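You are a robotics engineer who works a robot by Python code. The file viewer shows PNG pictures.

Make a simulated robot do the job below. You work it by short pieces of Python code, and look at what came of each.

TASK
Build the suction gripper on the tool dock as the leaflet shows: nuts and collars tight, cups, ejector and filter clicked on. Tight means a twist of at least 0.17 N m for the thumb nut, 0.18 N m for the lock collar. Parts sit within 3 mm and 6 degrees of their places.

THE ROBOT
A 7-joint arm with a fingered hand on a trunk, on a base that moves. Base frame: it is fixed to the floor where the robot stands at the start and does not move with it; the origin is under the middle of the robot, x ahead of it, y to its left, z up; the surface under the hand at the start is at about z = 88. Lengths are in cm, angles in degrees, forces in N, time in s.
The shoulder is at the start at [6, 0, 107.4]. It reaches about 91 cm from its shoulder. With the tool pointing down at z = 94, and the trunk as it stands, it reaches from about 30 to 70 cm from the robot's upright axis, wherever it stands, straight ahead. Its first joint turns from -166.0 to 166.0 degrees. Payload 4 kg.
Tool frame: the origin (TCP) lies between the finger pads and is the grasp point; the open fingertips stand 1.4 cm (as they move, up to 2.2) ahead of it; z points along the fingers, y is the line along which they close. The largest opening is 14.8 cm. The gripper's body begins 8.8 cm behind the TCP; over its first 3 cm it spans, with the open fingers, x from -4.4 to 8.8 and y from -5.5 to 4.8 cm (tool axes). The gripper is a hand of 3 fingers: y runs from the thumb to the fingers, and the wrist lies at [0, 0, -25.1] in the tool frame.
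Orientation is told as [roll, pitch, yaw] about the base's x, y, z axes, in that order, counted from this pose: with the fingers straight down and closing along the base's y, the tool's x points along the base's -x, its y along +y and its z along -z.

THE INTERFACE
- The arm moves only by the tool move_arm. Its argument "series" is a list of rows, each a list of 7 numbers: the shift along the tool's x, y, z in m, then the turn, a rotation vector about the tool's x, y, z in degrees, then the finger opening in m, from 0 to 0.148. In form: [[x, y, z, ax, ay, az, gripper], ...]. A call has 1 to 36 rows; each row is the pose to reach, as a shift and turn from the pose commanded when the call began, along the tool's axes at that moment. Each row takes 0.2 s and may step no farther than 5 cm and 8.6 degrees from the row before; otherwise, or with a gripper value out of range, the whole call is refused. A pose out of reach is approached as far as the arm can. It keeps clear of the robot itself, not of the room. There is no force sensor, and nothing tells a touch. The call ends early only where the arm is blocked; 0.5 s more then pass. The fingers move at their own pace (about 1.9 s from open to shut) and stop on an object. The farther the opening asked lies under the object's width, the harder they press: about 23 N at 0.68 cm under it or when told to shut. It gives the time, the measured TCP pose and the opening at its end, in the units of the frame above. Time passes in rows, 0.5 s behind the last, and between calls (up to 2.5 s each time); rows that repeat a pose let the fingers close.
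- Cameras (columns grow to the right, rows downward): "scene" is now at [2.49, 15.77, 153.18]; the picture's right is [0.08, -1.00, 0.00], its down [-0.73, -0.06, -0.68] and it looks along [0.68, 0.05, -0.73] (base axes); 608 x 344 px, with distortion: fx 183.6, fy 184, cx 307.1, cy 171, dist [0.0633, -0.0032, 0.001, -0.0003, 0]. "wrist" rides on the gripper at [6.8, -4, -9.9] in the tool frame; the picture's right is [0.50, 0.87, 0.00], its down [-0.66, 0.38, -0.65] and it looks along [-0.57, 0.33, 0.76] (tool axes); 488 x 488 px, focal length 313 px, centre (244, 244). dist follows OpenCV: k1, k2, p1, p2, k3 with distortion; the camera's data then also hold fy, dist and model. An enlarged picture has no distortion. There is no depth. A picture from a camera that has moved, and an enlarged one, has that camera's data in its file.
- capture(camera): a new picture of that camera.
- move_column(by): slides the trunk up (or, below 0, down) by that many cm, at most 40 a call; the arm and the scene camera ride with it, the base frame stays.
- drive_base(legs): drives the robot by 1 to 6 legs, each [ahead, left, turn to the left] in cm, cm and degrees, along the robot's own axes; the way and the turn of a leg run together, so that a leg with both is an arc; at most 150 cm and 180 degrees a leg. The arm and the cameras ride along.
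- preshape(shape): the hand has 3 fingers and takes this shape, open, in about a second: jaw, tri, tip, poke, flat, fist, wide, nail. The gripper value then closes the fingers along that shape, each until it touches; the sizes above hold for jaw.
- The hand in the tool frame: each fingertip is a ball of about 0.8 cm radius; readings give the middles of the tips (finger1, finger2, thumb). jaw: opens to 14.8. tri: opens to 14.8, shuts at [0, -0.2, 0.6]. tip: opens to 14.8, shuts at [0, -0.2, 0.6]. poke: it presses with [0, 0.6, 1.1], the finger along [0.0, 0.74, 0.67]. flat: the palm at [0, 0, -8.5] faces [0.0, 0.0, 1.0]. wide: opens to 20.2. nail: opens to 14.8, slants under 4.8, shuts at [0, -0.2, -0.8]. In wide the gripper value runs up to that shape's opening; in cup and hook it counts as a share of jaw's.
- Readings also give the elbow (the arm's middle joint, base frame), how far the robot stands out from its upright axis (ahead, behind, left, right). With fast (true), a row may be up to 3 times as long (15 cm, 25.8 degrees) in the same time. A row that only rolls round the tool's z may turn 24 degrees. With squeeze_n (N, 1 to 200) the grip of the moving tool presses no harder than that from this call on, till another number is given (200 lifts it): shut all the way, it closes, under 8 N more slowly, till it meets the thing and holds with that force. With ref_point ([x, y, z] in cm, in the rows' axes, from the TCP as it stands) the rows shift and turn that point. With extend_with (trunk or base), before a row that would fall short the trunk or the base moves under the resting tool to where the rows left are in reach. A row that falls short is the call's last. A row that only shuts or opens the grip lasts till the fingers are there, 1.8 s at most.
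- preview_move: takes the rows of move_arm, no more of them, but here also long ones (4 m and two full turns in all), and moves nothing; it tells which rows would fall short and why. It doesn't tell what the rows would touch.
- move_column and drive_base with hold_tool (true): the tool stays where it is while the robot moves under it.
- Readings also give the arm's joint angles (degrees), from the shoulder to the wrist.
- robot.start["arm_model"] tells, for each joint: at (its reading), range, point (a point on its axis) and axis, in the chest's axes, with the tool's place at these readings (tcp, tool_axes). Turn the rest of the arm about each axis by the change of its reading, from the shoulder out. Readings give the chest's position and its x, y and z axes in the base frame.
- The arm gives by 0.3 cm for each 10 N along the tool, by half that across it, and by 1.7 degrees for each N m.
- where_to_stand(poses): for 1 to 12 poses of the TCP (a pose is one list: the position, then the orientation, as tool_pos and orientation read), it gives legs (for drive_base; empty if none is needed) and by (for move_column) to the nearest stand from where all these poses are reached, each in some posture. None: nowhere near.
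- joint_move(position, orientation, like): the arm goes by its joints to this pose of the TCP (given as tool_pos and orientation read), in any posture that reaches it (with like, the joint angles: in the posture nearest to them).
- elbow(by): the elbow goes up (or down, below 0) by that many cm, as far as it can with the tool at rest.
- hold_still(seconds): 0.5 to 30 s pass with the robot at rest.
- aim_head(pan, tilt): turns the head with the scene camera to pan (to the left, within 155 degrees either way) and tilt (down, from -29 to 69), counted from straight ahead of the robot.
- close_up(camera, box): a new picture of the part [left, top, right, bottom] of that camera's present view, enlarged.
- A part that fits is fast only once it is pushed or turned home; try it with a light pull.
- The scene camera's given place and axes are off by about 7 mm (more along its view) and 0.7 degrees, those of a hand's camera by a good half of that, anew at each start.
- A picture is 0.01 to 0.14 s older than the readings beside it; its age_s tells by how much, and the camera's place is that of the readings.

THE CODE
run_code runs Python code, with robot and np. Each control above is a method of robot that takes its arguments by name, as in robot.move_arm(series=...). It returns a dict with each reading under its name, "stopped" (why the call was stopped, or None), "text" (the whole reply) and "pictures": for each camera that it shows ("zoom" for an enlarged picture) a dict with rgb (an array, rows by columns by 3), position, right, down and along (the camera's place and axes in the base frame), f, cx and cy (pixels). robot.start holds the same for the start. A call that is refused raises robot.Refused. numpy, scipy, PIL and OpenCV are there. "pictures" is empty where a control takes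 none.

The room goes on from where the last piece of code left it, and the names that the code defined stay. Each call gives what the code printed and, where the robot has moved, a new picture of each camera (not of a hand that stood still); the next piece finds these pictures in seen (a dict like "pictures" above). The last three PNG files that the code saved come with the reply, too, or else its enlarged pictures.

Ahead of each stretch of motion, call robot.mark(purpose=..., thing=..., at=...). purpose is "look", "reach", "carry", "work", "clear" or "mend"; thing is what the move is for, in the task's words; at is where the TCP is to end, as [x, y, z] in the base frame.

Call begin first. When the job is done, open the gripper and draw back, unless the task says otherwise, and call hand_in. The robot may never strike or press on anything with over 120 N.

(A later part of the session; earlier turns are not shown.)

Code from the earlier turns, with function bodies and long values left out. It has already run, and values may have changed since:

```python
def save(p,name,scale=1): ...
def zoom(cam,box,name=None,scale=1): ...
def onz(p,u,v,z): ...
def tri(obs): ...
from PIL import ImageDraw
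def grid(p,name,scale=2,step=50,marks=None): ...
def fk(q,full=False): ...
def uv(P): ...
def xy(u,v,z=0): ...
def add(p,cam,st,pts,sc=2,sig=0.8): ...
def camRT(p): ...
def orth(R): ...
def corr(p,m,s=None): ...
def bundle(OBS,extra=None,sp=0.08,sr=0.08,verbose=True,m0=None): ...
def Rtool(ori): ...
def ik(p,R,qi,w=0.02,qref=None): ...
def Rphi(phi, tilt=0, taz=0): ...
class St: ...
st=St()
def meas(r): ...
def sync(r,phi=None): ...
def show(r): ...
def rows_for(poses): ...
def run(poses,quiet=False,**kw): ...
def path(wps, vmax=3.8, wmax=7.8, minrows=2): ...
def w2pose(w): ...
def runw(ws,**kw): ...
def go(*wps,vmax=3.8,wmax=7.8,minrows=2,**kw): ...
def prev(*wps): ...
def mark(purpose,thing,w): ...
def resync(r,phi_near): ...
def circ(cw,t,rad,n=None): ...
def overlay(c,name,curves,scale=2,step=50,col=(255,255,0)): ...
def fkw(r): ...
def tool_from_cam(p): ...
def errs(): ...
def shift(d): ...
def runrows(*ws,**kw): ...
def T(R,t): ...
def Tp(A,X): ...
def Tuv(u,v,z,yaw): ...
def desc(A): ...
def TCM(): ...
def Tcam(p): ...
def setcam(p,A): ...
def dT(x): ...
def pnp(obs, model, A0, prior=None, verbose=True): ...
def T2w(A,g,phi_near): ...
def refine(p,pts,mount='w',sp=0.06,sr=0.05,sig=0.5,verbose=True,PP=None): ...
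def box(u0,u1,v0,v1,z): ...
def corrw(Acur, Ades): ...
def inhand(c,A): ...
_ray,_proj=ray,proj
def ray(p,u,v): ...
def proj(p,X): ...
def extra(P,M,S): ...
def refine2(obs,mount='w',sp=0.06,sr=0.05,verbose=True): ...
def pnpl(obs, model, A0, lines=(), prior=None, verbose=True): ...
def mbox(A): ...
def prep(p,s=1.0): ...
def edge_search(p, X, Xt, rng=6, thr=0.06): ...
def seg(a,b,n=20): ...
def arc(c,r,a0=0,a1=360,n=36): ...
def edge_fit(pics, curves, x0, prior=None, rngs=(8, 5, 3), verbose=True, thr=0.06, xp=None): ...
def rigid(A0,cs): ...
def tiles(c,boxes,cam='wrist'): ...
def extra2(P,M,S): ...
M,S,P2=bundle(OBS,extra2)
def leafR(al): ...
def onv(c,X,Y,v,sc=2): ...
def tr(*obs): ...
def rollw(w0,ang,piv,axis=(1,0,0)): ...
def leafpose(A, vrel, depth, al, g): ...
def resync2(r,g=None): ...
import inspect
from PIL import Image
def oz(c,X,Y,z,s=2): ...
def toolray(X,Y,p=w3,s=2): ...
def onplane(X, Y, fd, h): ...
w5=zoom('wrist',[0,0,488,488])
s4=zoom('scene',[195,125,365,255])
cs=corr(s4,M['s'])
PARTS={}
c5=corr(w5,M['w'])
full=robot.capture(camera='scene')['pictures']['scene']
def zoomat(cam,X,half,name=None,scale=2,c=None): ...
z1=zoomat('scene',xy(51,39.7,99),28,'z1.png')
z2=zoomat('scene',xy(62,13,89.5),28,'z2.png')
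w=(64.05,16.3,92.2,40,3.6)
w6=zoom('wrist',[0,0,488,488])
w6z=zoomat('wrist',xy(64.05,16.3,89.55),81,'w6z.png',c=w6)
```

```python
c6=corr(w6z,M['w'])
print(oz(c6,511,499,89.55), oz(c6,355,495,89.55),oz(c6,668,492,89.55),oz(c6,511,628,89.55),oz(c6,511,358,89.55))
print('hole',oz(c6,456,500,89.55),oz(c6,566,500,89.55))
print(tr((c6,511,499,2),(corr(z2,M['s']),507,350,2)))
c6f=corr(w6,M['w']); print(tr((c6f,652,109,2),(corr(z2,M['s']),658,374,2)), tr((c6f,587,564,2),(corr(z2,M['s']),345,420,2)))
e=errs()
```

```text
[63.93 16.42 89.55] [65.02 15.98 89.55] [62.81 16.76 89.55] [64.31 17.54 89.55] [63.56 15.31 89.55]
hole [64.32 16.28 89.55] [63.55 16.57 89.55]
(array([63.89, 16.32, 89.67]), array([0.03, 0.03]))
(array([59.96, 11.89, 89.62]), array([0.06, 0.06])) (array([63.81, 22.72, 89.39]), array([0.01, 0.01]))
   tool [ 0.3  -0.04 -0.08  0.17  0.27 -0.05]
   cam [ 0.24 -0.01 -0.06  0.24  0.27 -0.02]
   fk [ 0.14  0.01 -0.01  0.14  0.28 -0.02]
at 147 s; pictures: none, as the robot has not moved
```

```python
w=(63.8,16.35,90.05,40,3.6)
mark('reach','thumb nut',w)
r=go((63.82,16.35,91.2,40,3.6),w,vmax=1.2)
w7=zoomat('wrist',xy(63.9,16.37,89.55),81,'w7.png')
wc=(63.8,16.35,90.05,40,0)
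r=runrows(wc,wc,squeeze_n=10)
w8=zoomat('wrist',xy(63.9,16.37,89.55),81,'w8.png')
```

```text
t 148.3 tcp [64.02 16.29 89.98] cmd [63.8  16.35 90.05] err [ 0.22 -0.06 -0.07] [ 0.17  0.1  -0.15] open 3.58 tips [[2.27, 1.27, 0.59], [-2.21, 1.21, 0.63], [-0.01, -2.61, 0.61]] 
  q [11.7, 45.1, 17.7, 77.9, -14.3, 59.2, -121.5] elbow [ 35.  13. 129.] chest [  2.6   17.19 107.27] stopped None
t 149.8 tcp [64.01 16.3  90.  ] cmd [63.8  16.35 90.05] err [ 0.21 -0.05 -0.05] [ 0.17  0.1  -0.15] open 1.97 tips [[1.61, 0.95, 0.58], [-1.43, 0.83, 0.44], [0.02, -1.66, 0.58]] 
  q [11.7, 45.1, 17.7, 78.0, -14.3, 59.2, -121.4] elbow [ 35.  13. 129.] chest [  2.59  17.2  107.27] stopped None
at 150 s; pictures: scene, wrist, w7.png, w8.png
```

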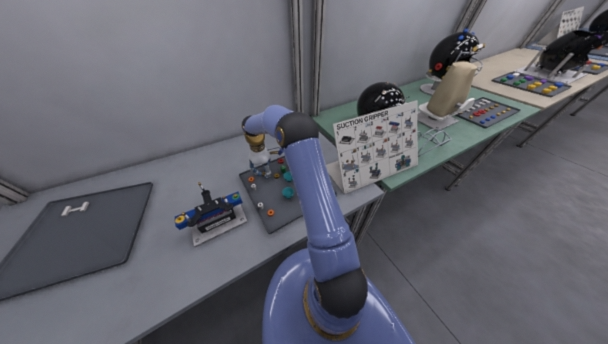

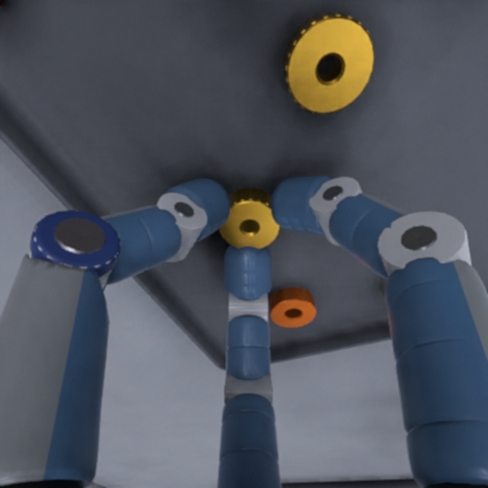

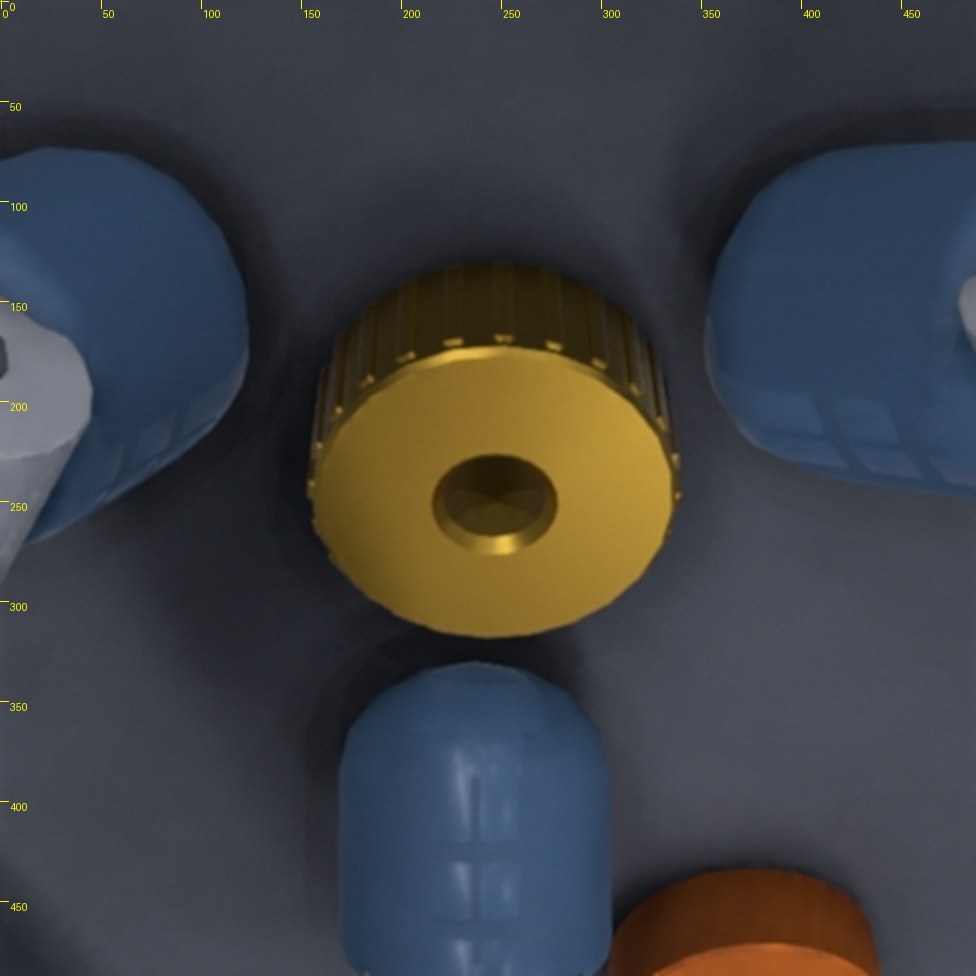

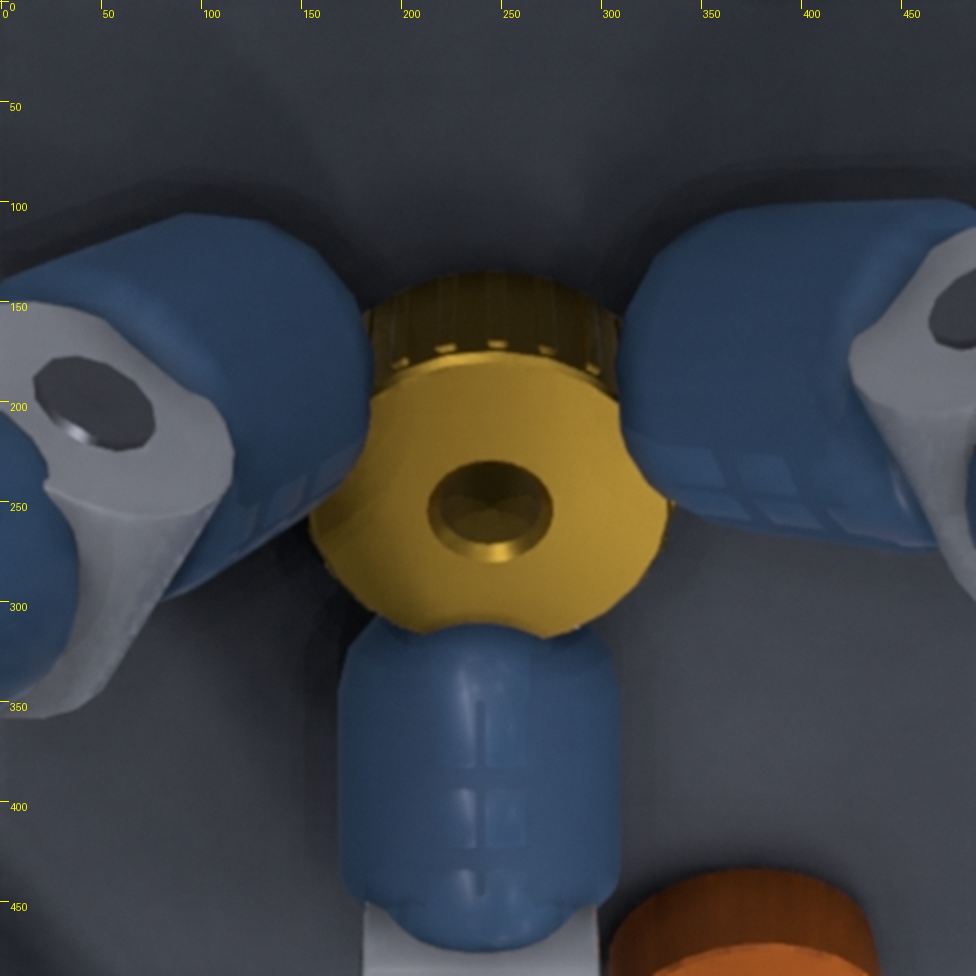

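```python
W8=w8
w=(50.6,42.28,102.4,82,0)
mark('carry','thumb nut',(50.6,42.28,100))
r=go((63.8,16.4,91.5,40,0),(62.5,19,99,46,0),(57,31,106.3,62,0),(51.3,41.2,106.5,80,0),(50.6,42.28,104.6,82,0),w,vmax=3.6)
wf=zoom('wrist',[0,0,488,488]); grid(wf,'wf.png',2)
wz=zoomat('wrist',xy(50.6,42.28,101),60,'wz.png',c=wf)
sz=zoomat('scene',xy(51,39.7,100),28,'sz.png')
```

```text
t 152.8 tcp [ 50.66  42.37 102.24] cmd [ 50.6   42.28 102.4 ] err [ 0.06  0.09 -0.16] [-0.    0.32  0.15] open 1.93 tips [[1.59, 0.88, 0.65], [-1.43, 0.83, 0.44], [0.02, -1.66, 0.58]] 
  q [-7.0, 28.9, 34.0, 86.4, -16.4, 70.0, -128.7] elbow [ 27.  21. 135.] chest [  2.59  17.2  107.27] stopped None
at 153 s; pictures: scene, wrist, wf.png, wz.png, sz.png
```

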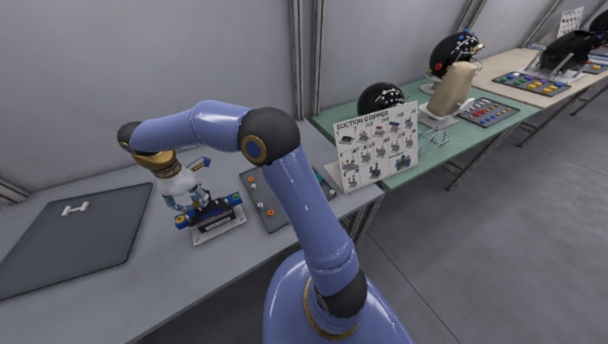

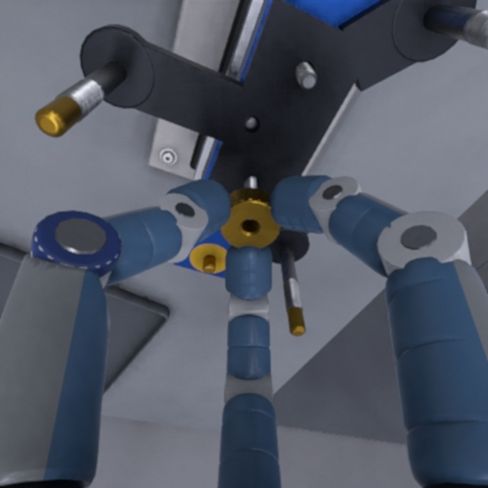

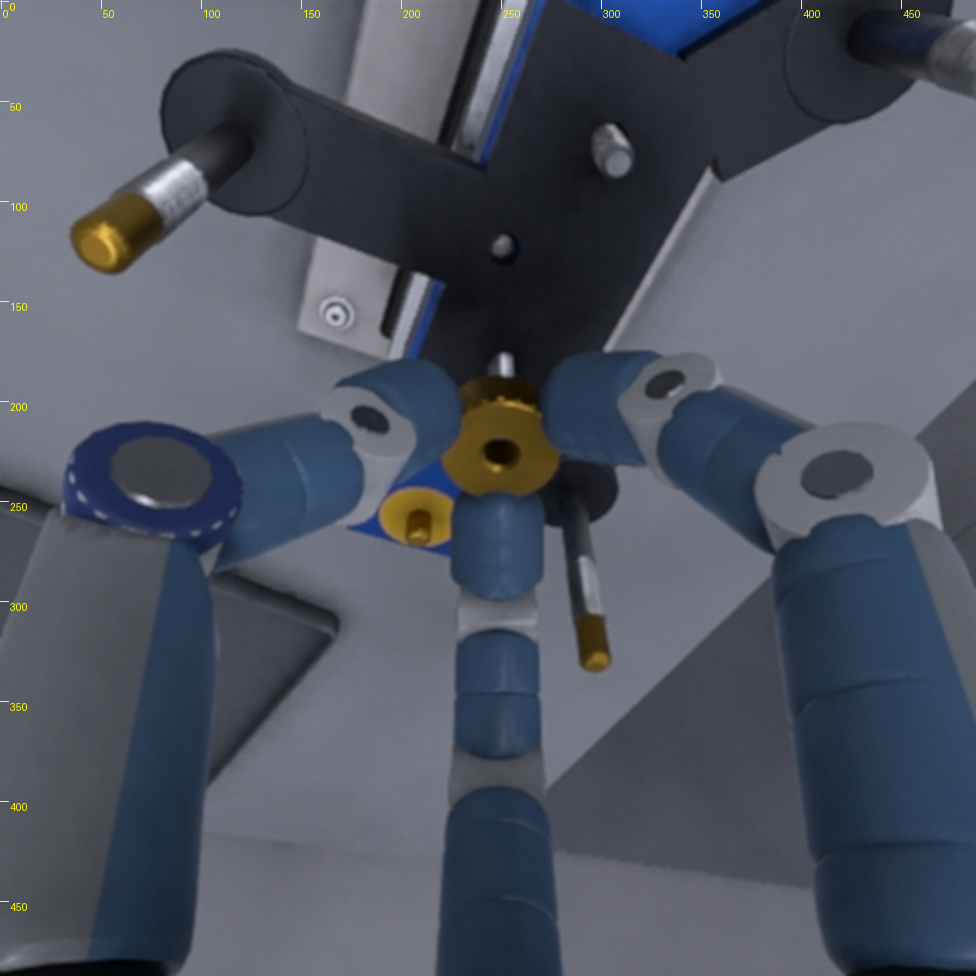

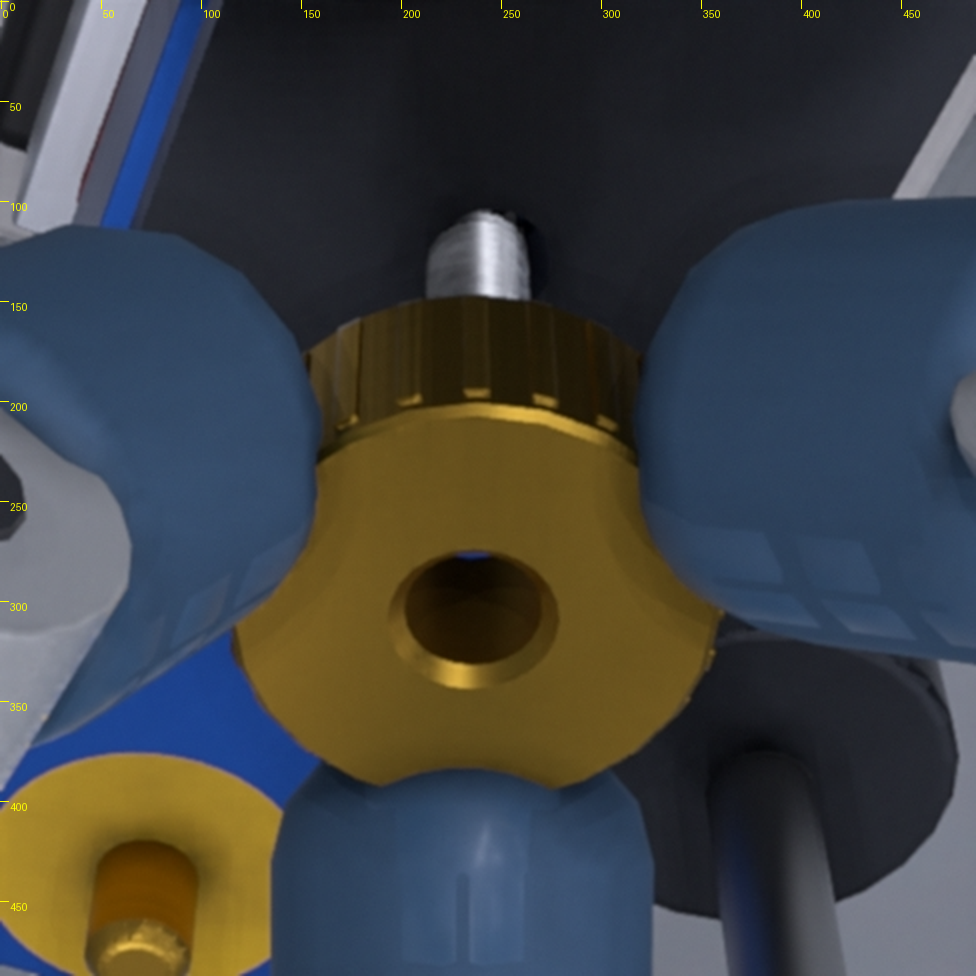

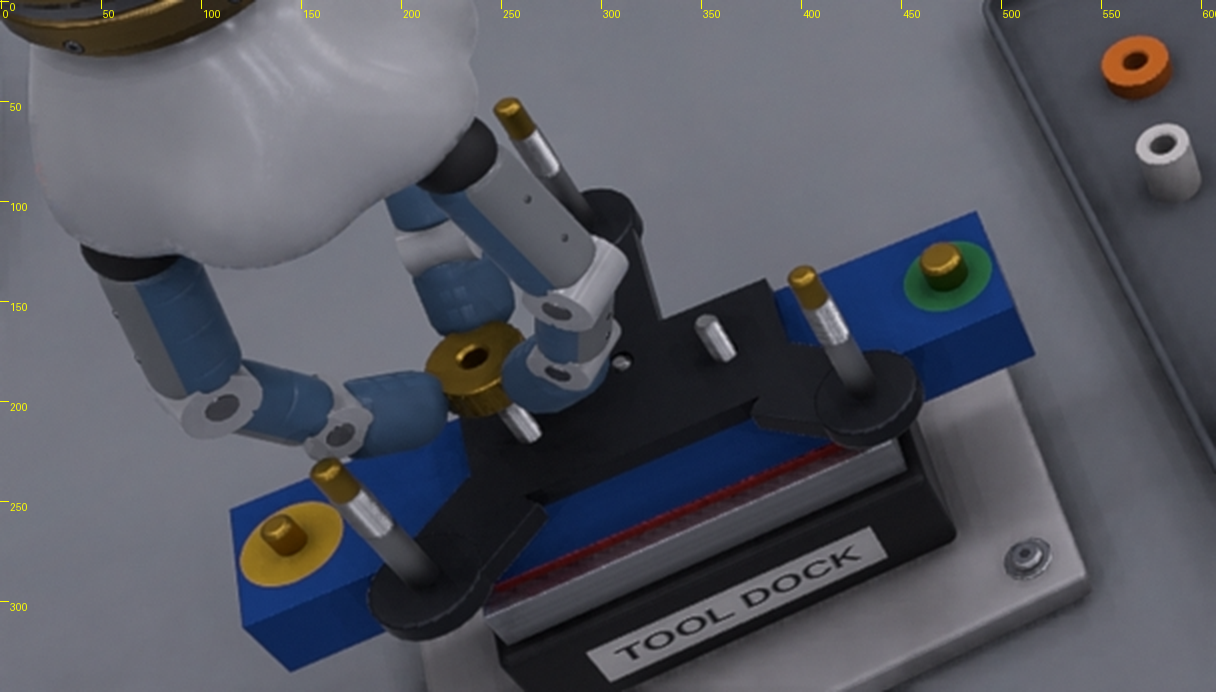

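```python
def vline(*obs):
    # the upright line through the given pixels (display coords, scale 2) of two or more cameras -> (u,v)
    A=[];b=[]
    for c,X,Y in obs:
        o,d=ray(c,X/2-.5,Y/2-.5); o=uv(o); d=uv(d); n=np.array([-d[1],d[0]]); n/=np.linalg.norm(n); A.append(n); b.append(n@o[:2])
    return np.linalg.lstsq(np.array(A),np.array(b),rcond=None)[0]
def zat(c,X,Y,uvp):
    o,d=ray(c,X/2-.5,Y/2-.5); o=uv(o); d=uv(d); t=(np.array(uvp)-o[:2])@d[:2]/(d[:2]@d[:2]); return o[2]+t*d[2]
cw=corr(wz,M['w']); cs=corr(sz,M['s']); cf=corr(wf,M['w'])
def crop(p,X,Y,h,name,k=8):
    im=Image.fromarray(p['rgb']).crop((int(X/2-h),int(Y/2-h),int(X/2+h),int(Y/2+h))).resize((2*h*k,2*h*k),Image.BICUBIC)
    d=ImageDraw.Draw(im); x0,y0=int(X/2-h)*2,int(Y/2-h)*2
    for x in range((x0//20+1)*20,x0+4*h,20): d.line([((x-x0)*k/2,0),((x-x0)*k/2,10)],fill=(255,255,0)); d.text(((x-x0)*k/2+2,10),str(x),fill=(255,255,0))
    for y in range((y0//20+1)*20,y0+4*h,20): d.line([(0,(y-y0)*k/2),(10,(y-y0)*k/2)],fill=(255,255,0)); d.text((12,(y-y0)*k/2),str(y),fill=(255,255,0))
    im.save(name)
crop(sz,490,385,50,'c.png',9)
S=vline((cw,478,285),(cs,524,424)); N=vline((cw,473,617),(cs,472,356))
print('stud',S,'nut',N,'off',N-S,'nut z',zat(cw,473,617,N),zat(cs,472,356,N))
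for n,a,b in (('stud2',(617,162),(706,323)),('stemB',(99,243),(508,106)),('stemA',(596,660),(325,469)),('nY',(419,536),(279,524))):
    L=vline((cf,*a),(cs,*b)); print(n,L.round(2),round(zat(cf,*a,L),2),round(zat(cs,*b,L),2))
e=errs()
```

```text
stud [50.6639821  42.23900471] nut [50.73150867 42.25487422] off [0.06752657 0.01586951] nut z 102.14437854709466 101.94583424819126
stud2 [50.81 37.08] 100.63 99.58
stemB [57.02 39.58] 104.3 104.07
stemA [47.25 45.32] 104.03 103.91
nY [50.73 48.38] 98.76 98.6
   tool [ 0.06  0.09 -0.16 -0.06  0.31  0.15]
   cam [ 0.12  0.11 -0.08  0.08  0.25  0.06]
   fk [ 0.02  0.2  -0.06  0.1   0.35  0.  ]
at 153 s; pictures: c.png
```

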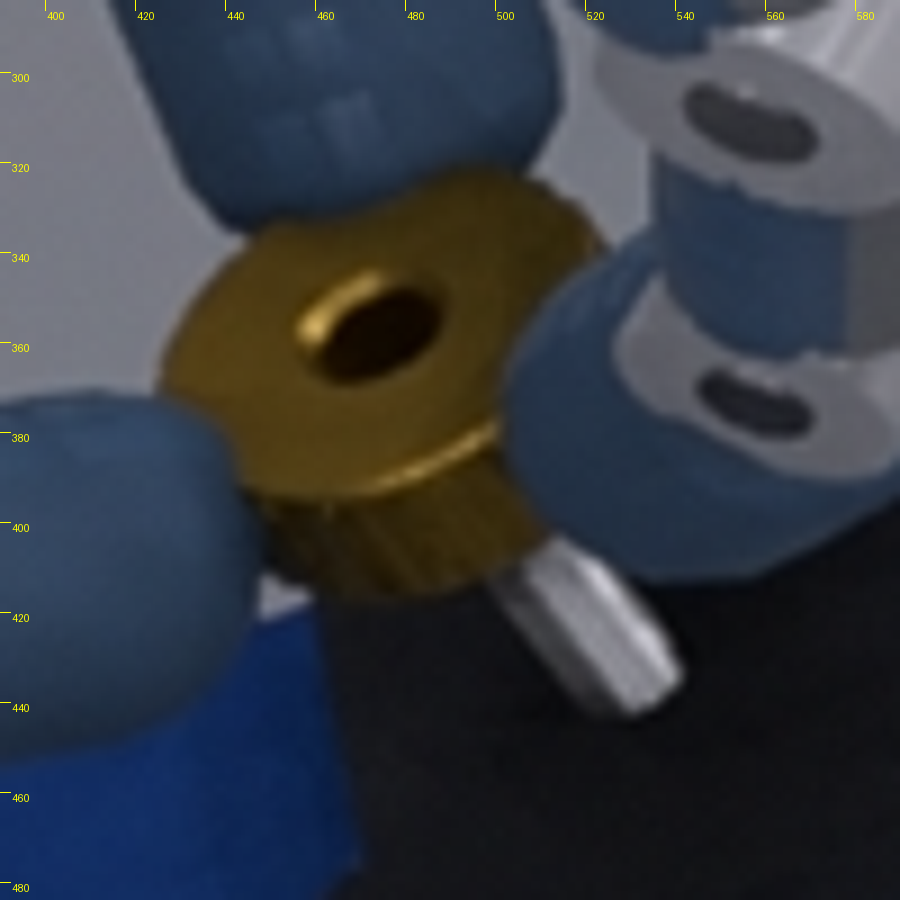

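```python
mark('carry','thumb nut',(50.53,42.31,101.0))
r=runrows((50.53,42.31,102.0,82,0),(50.53,42.31,101.6,82,0),(50.53,42.31,101.25,82,0),(50.53,42.31,101.0,82,0))
wz2=zoomat('wrist',xy(50.6,42.28,100.3),60,'wz.png')
sz2=zoomat('scene',xy(51,39.7,100),28,'sz.png')
e=errs()
```

```text
t 153.9 tcp [ 50.66  42.36 100.89] cmd [ 50.53  42.31 101.  ] err [ 0.13  0.05 -0.11] [-0.    0.32  0.05] open 1.99 tips [[1.59, 0.88, 0.65], [-1.43, 0.83, 0.44], [0.02, -1.66, 0.58]] 
  q [-7.0, 29.6, 33.7, 88.0, -16.9, 67.9, -128.3] elbow [ 27.  21. 135.] chest [  2.59  17.2  107.27] stopped None
   tool [ 0.13  0.05 -0.11 -0.06  0.31  0.05]
   cam [ 0.   -0.02 -0.06  0.15  0.47  0.05]
   fk [ 0.07  0.07 -0.1   0.04  0.4  -0.05]
at 154 s; pictures: scene, wrist, wz.png, sz.png
```

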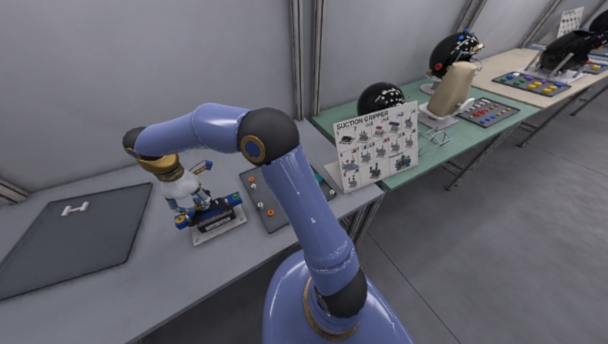

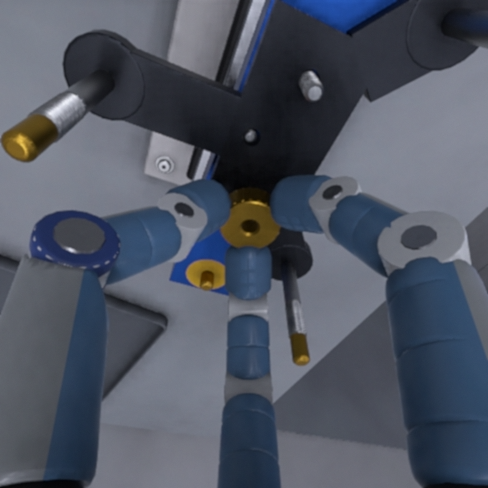

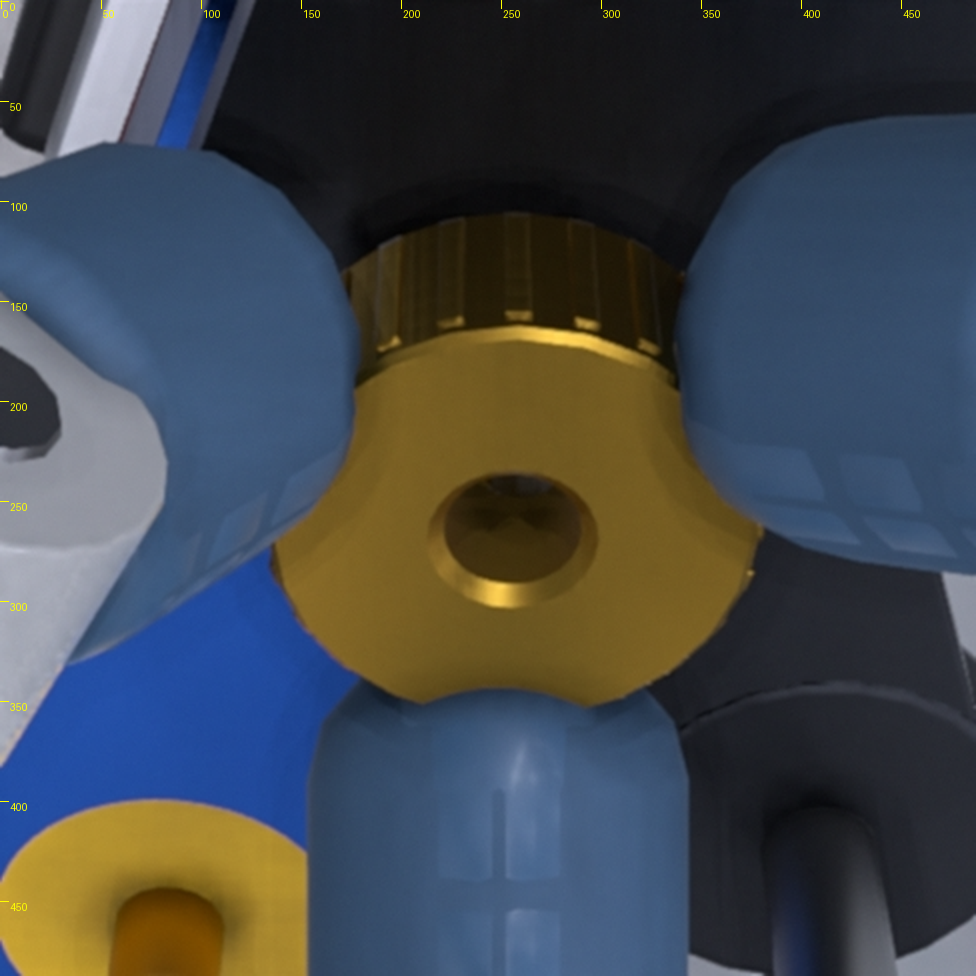

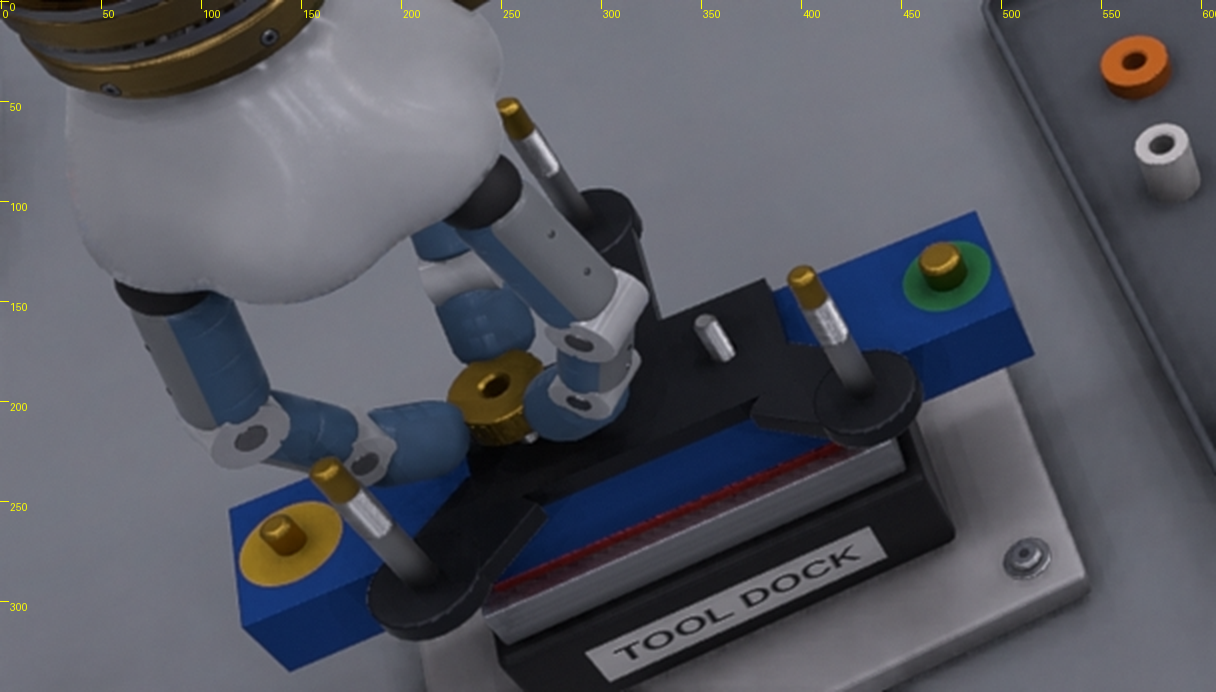

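```python
CS=Tcam(cs); DBOX=None
pc=np.ravel(proj(corr(full,M['s']),xy(51,39.7,100))); DBOX=[round(pc[0]-50),round(pc[1]-28),round(pc[0]+50),round(pc[1]+29)]
def sdock(name='sz.png'):
    p=setcam(zoom('scene',DBOX),CS)
    if name: grid(p,name,2)
    return p
WBOX=[190,160,310,280]
def whand(name='wz.png'):
    p=zoom('wrist',WBOX)
    if name: grid(p,name,2)
    return p
def holefit(c,X0,r,free=(1,1,1),rngs=(6,4,2),a0=0,a1=360,extra=()):
    # circle of radius r, level, near X0 (table frame) -> centre
    def cur(x): return [arc(xy(*x),r,a0,a1,40)]+[arc(xy(*x)+[0,0,dz],rr,b0,b1,20) for rr,dz,b0,b1 in extra]
    return edge_fit([c],cur,np.array(X0,float),prior=[10 if f else 1e-4 for f in free],rngs=rngs,verbose=False,thr=0.03)
cs2=setcam(sz2,CS); print('z before',zat(cs2,494,385,(50.66,42.28)))
r=runrows((50.53,42.31,100.7,82,0),(50.53,42.31,100.4,82,0),(50.53,42.31,100.15,82,0))
wz3=whand(); sz3=sdock(); e=errs()
```

```text
z before 100.60204539095614
t 155.0 tcp [ 50.64  42.41 100.2 ] cmd [ 50.53  42.31 100.15] err [0.11 0.1  0.05] [-0.    0.32 -0.05] open 2.01 tips [[1.58, 1.01, 0.61], [-1.43, 0.83, 0.44], [0.06, -1.69, 0.53]] 
  q [-7.2, 30.0, 33.6, 88.6, -17.2, 66.9, -128.0] elbow [ 27.  22. 135.] chest [  2.57  17.19 107.27] stopped None
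   tool [ 0.11  0.1   0.05 -0.06  0.31 -0.05]
   cam [ 0.09  0.13  0.2   0.15  0.36 -0.18]
   fk [0.02 0.21 0.13 0.09 0.33 0.04]
at 155 s; pictures: scene, wrist, wz.png, sz.png
```

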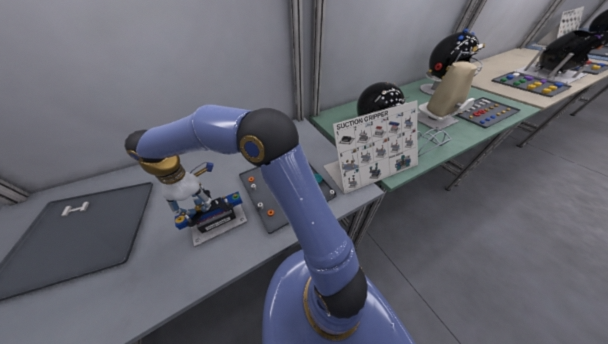

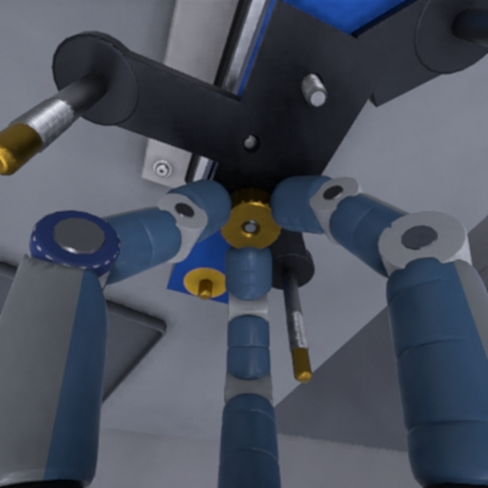

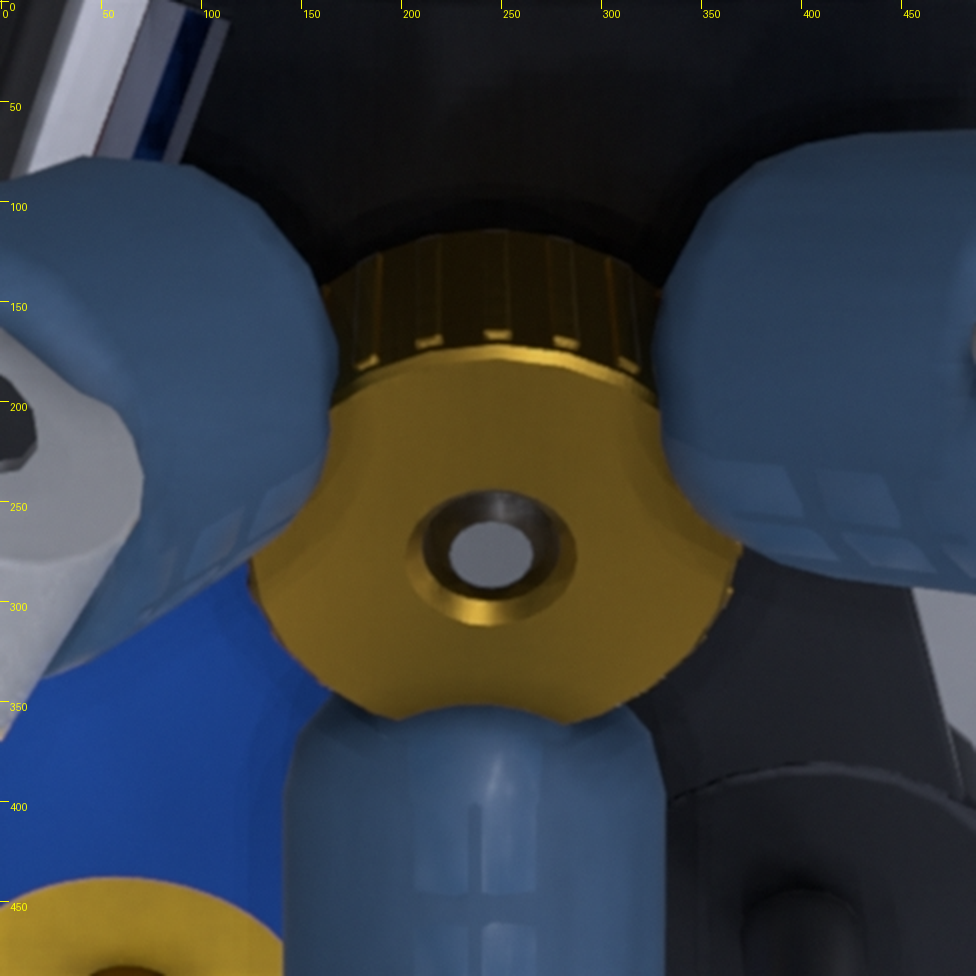

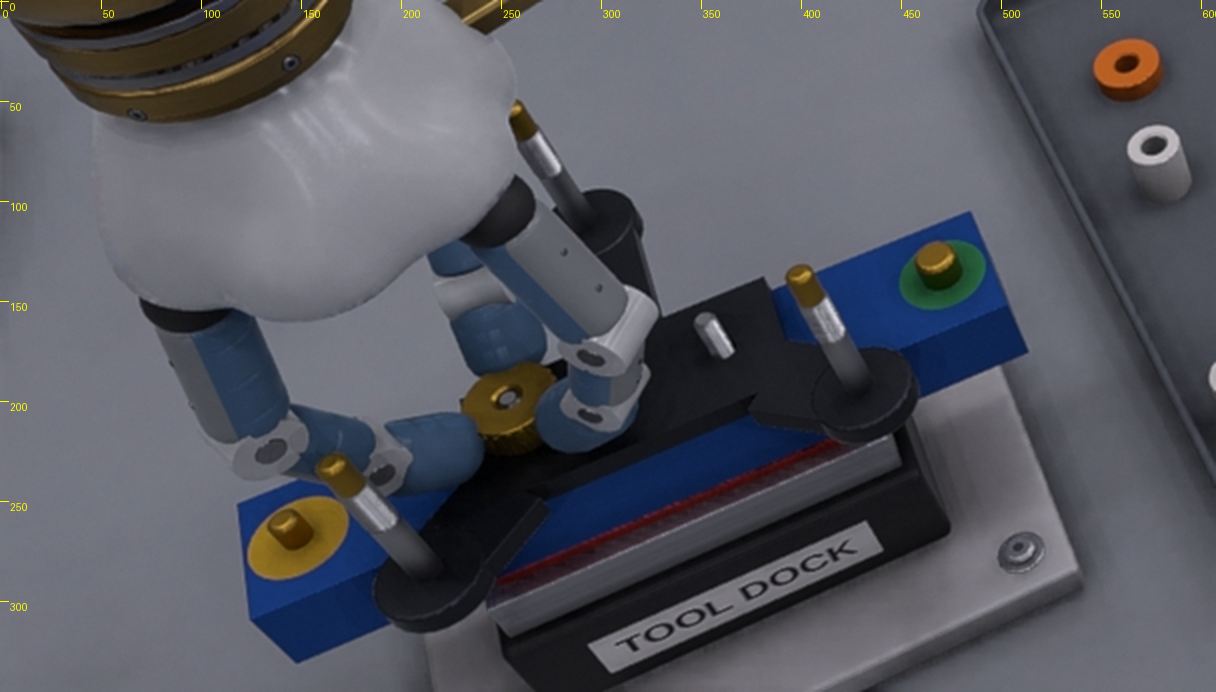

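```python
print('z0',zat(sz3,509,398,(50.66,42.28)), holefit(sz3,(50.66,42.28,99.95),0.41,(0,1,1)))
mark('work','thumb nut',(50.53,42.31,100.15))
r=runrows(*[(50.53,42.31,100.15,p,0) for p in (70,50,30,15,10)])
wz4=whand(); sz4=sdock(); e=errs()
```

```text
z0 99.82287589409655 [ 50.66000001  42.16415156 100.07543556]
t 156.4 tcp [ 50.82  42.17 100.22] cmd [ 50.53  42.31 100.15] err [ 0.29 -0.14  0.07] [-0.3  -0.1  -0.35] open 2.02 tips [[1.59, 0.92, 0.59], [-1.3, 0.81, 0.5], [0.06, -1.69, 0.53]] 
  q [-17.5, 27.5, 18.8, 88.9, -9.6, 65.2, -61.4] elbow [ 26.  24. 135.] chest [  2.57  17.19 107.27] stopped None
   tool [ 0.29 -0.14  0.07 -0.28 -0.15 -0.35]
   cam [ 0.11  0.08  0.13 -0.09 -0.05 -0.41]
   fk [ 0.09  0.13  0.02 -0.15 -0.08 -0.31]
at 156 s; pictures: scene, wrist, wz.png, sz.png
```

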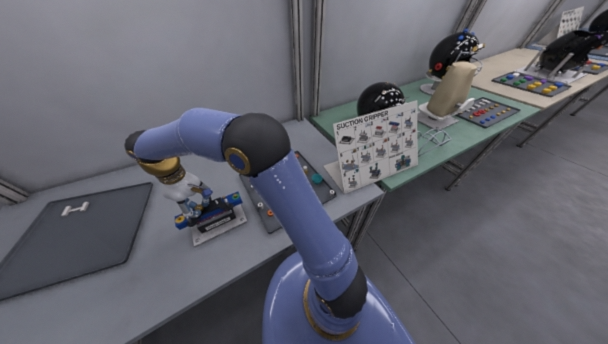

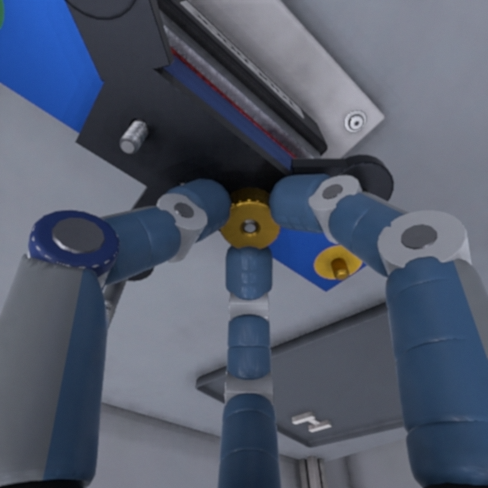

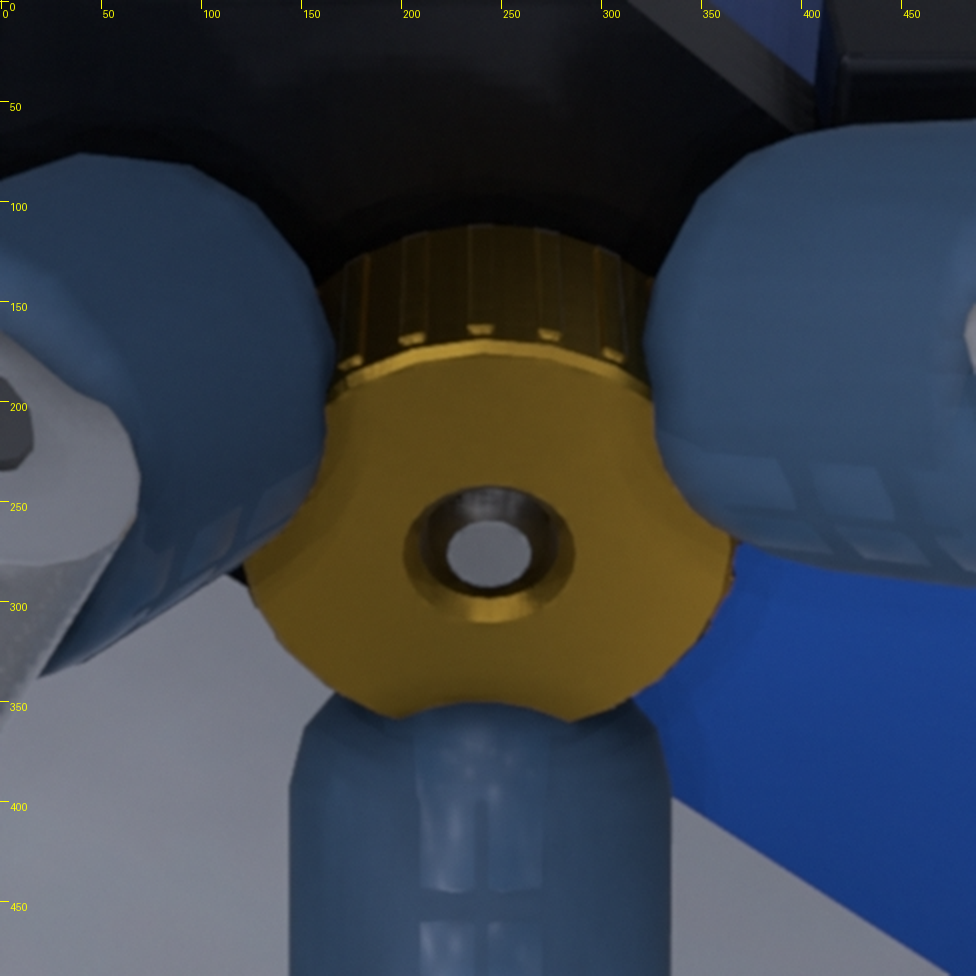

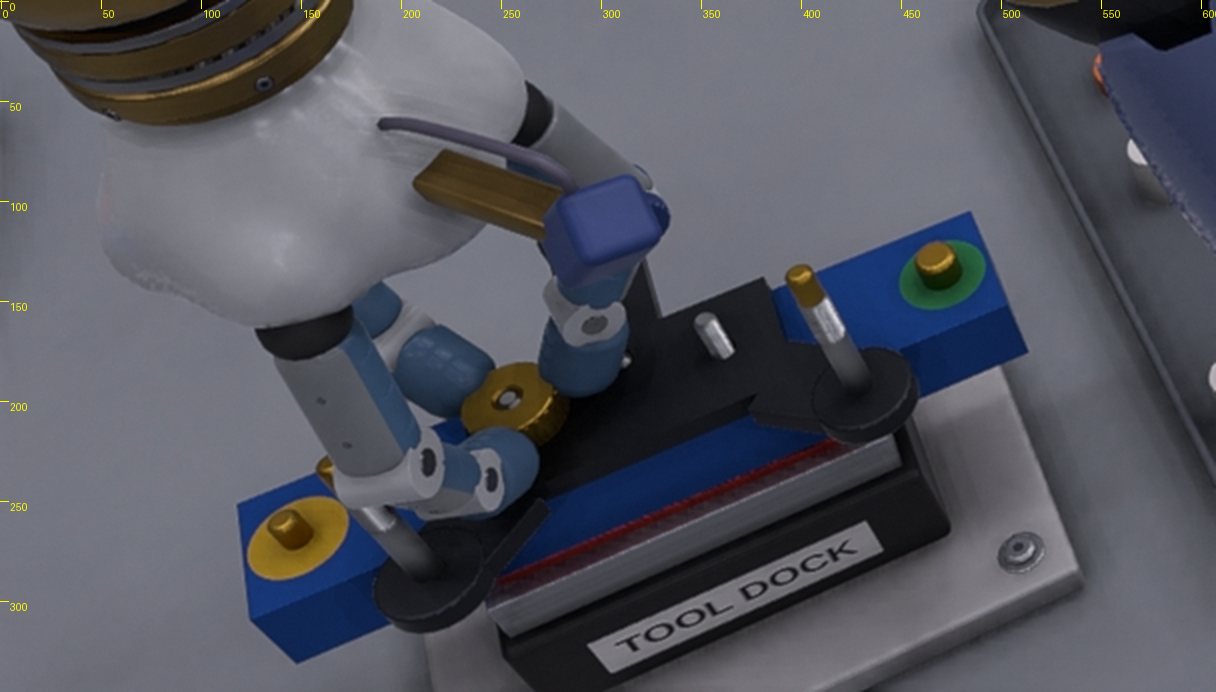

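```python
TCm=TCM()
def toolcam(p): return setcam(p,TCm)       # camera in the tool frame
def ctool(p,X0,r,free=(1,1,0),rngs=(8,5,3),a0=0,a1=360,rfree=False):
    c=toolcam(p)
    x=edge_fit([c],lambda x:[arc(x[:3],x[3],a0,a1,48)],np.r_[X0,r],prior=[10 if f else 1e-4 for f in list(free)+[rfree]],rngs=rngs,verbose=False,thr=0.02); return x
def tz(p,X,Y,z):
    return onz(toolcam(p),X/2-.5,Y/2-.5,z)
for p,h,s_ in ((wz3,(491.5,557.5),(491,554)),(wz4,(489,553.5),(489,553))):
    a=ctool(p,tz(p,*h,0.3),0.41,rfree=True,rngs=(3,2)); b=ctool(p,tz(p,*s_,0.3),0.2,rfree=True,rngs=(3,2))
    print(a.round(3),b.round(3),(b-a).round(3))
# nut thickness: front edges of top and bottom
p=wz4; c=toolcam(p); N0=tz(p,489,553.5,0.3); o=c['position']; e_=(o-N0)[:2]/np.linalg.norm((o-N0)[:2])
for X,Y,rr in ((487,353,1.13),(487,339,1.2),(487,225,1.22)):
    oo,d=ray(c,X/2-.5,Y/2-.5); t=((N0[:2]+rr*e_-oo[:2])@e_)/(d[:2]@e_); print('z',(oo+t*d)[2].round(3))
s2z=zoomat('wrist',xy(50.6,37.1,99.2),41,'s2z.png')
```

```text
[-0.013  0.075  0.3    0.417] [0.008 0.064 0.3   0.204] [ 0.021 -0.011  0.    -0.213]
[0.002 0.056 0.3   0.418] [0.007 0.053 0.3   0.206] [ 0.006 -0.004  0.    -0.213]
z 0.343
z 0.352
z 1.329
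at 156 s; pictures: s2z.png
```

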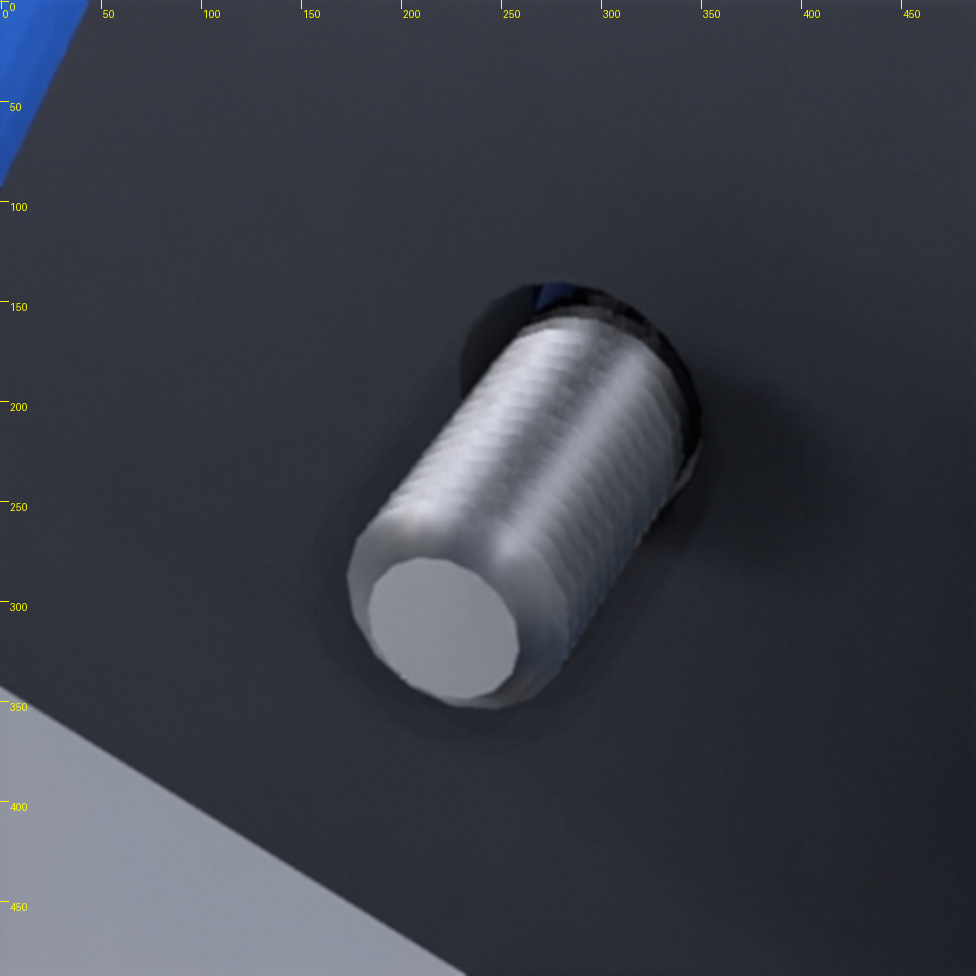

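```python
c=corr(s2z,M['w'])
X0=onz(c,443/2-.5,628/2-.5,100.0)
top=edge_fit([c],lambda x:[arc(x[:3],x[3],0,360,48)],np.r_[X0,0.2],prior=[10,10,1e-4,10],rngs=(4,2),thr=0.02); print(uv(top[:3]),top[3])
for X,Y in ((581,400),):
    print('hole z',zat(c,X,Y,uv(top[:2])))
overlay(c,'o.png',[arc(top[:3],top[3])[0]]+[arc(top[:3]-[0,0,h],0.36)[0] for h in (1.3,1.4,1.5)]+[arc(top[:3]-[0,0,h],0.3)[0] for h in (1.4,)])
```

```text
edge fit n 48 inliers 42 med 0.29
[ 50.60544617  37.1931412  100.        ] 0.20096723431819247
hole z 98.38834339742075
at 156 s; pictures: o.png
```

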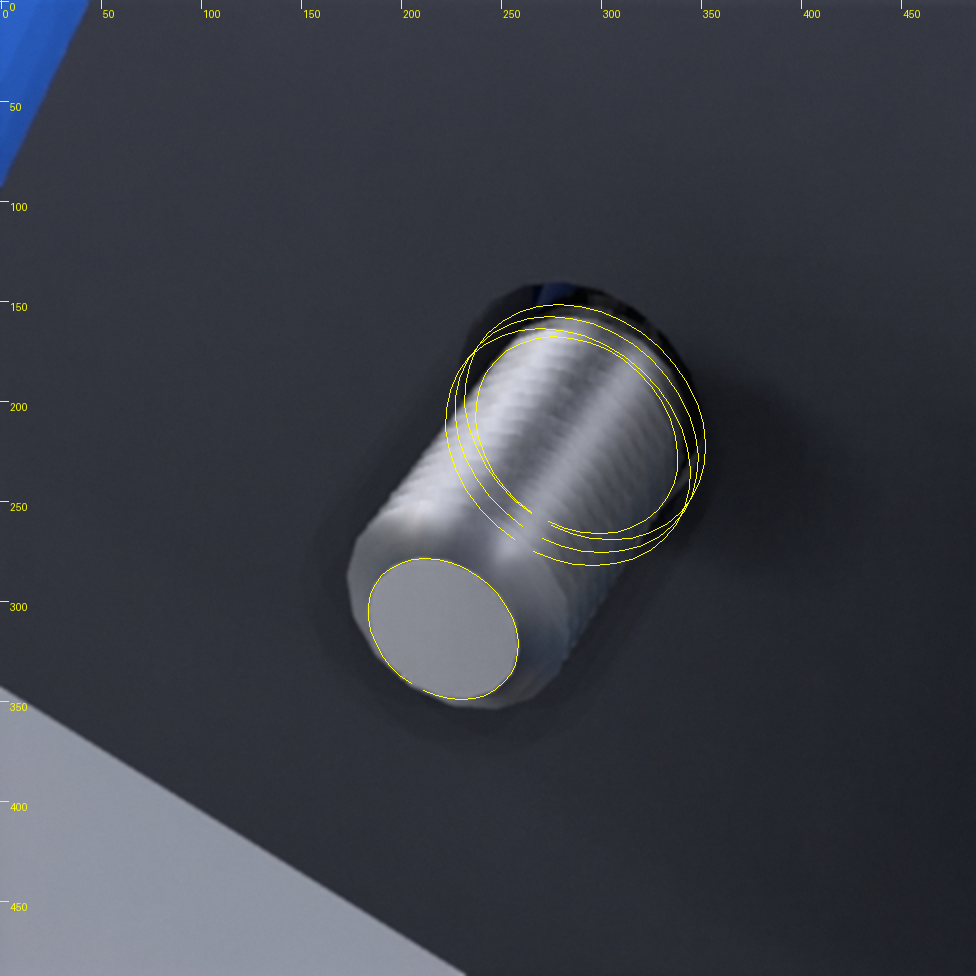

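```python
def strokes(u,v,zs,hi,lo,g=3.1,**kw):
    # from phi=lo with the grip shut: open, swing back to hi, shut, turn to lo; one cycle for each z
    n=int(np.ceil((hi-lo)/23.9)); ph=np.linspace(lo,hi,n+1); out=None
    cyc=[]
    z0=st.w[2]
    for z in zs:
        c=[(u,v,z0,lo,g)]+[(u,v,z0,p,g) for p in ph[1:]]
        if abs(z-z0)>1e-6: c+=[(u,v,z,hi,g)]
        c+=[(u,v,z,hi,0)]+[(u,v,z,p,0) for p in ph[::-1][1:]]
        cyc.append(c); z0=z
    rows=[]
    for c in cyc:
        if len(rows)+len(c)>36: out=runw(rows,**kw); rows=[]
        rows+=c
    return runw(rows,**kw)
def protr(p,hole,stud,zt=0.3):
    # how far the stud's top stands over the nut's top, from one wrist zoom
    a=tz(p,*hole,zt); c=toolcam(p); oo,d=ray(c,stud[0]/2-.5,stud[1]/2-.5); t=(a[:2]-oo[:2])@d[:2]/(d[:2]@d[:2]); return zt-(oo+t*d)[2],a
mark('work','thumb nut',(50.53,42.31,100.15))
r=strokes(50.53,42.31,[100.15,100.15],81.5,10)
wz5=whand(); sz5=sdock(); e=errs()
```

```text
t 163.8 tcp [ 50.62  42.34 100.05] cmd [ 50.53  42.31 100.15] err [ 0.09  0.03 -0.1 ] [-0.    0.3   0.15] open 1.78 tips [[1.59, 0.92, 0.59], [-1.37, 0.76, 0.62], [0.05, -1.71, 0.61]] 
  q [-17.9, 27.5, 18.2, 88.9, -9.1, 65.3, -62.3] elbow [ 26.  24. 136.] chest [  2.6   17.19 107.23] stopped None
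   tool [ 0.09  0.03 -0.1  -0.05  0.3   0.15]
   cam [ 0.06  0.02 -0.09 -0.03  0.17  0.15]
   fk [ 0.03  0.14 -0.09 -0.11  0.22  0.26]
at 164 s; pictures: scene, wrist, wz.png, sz.png
```

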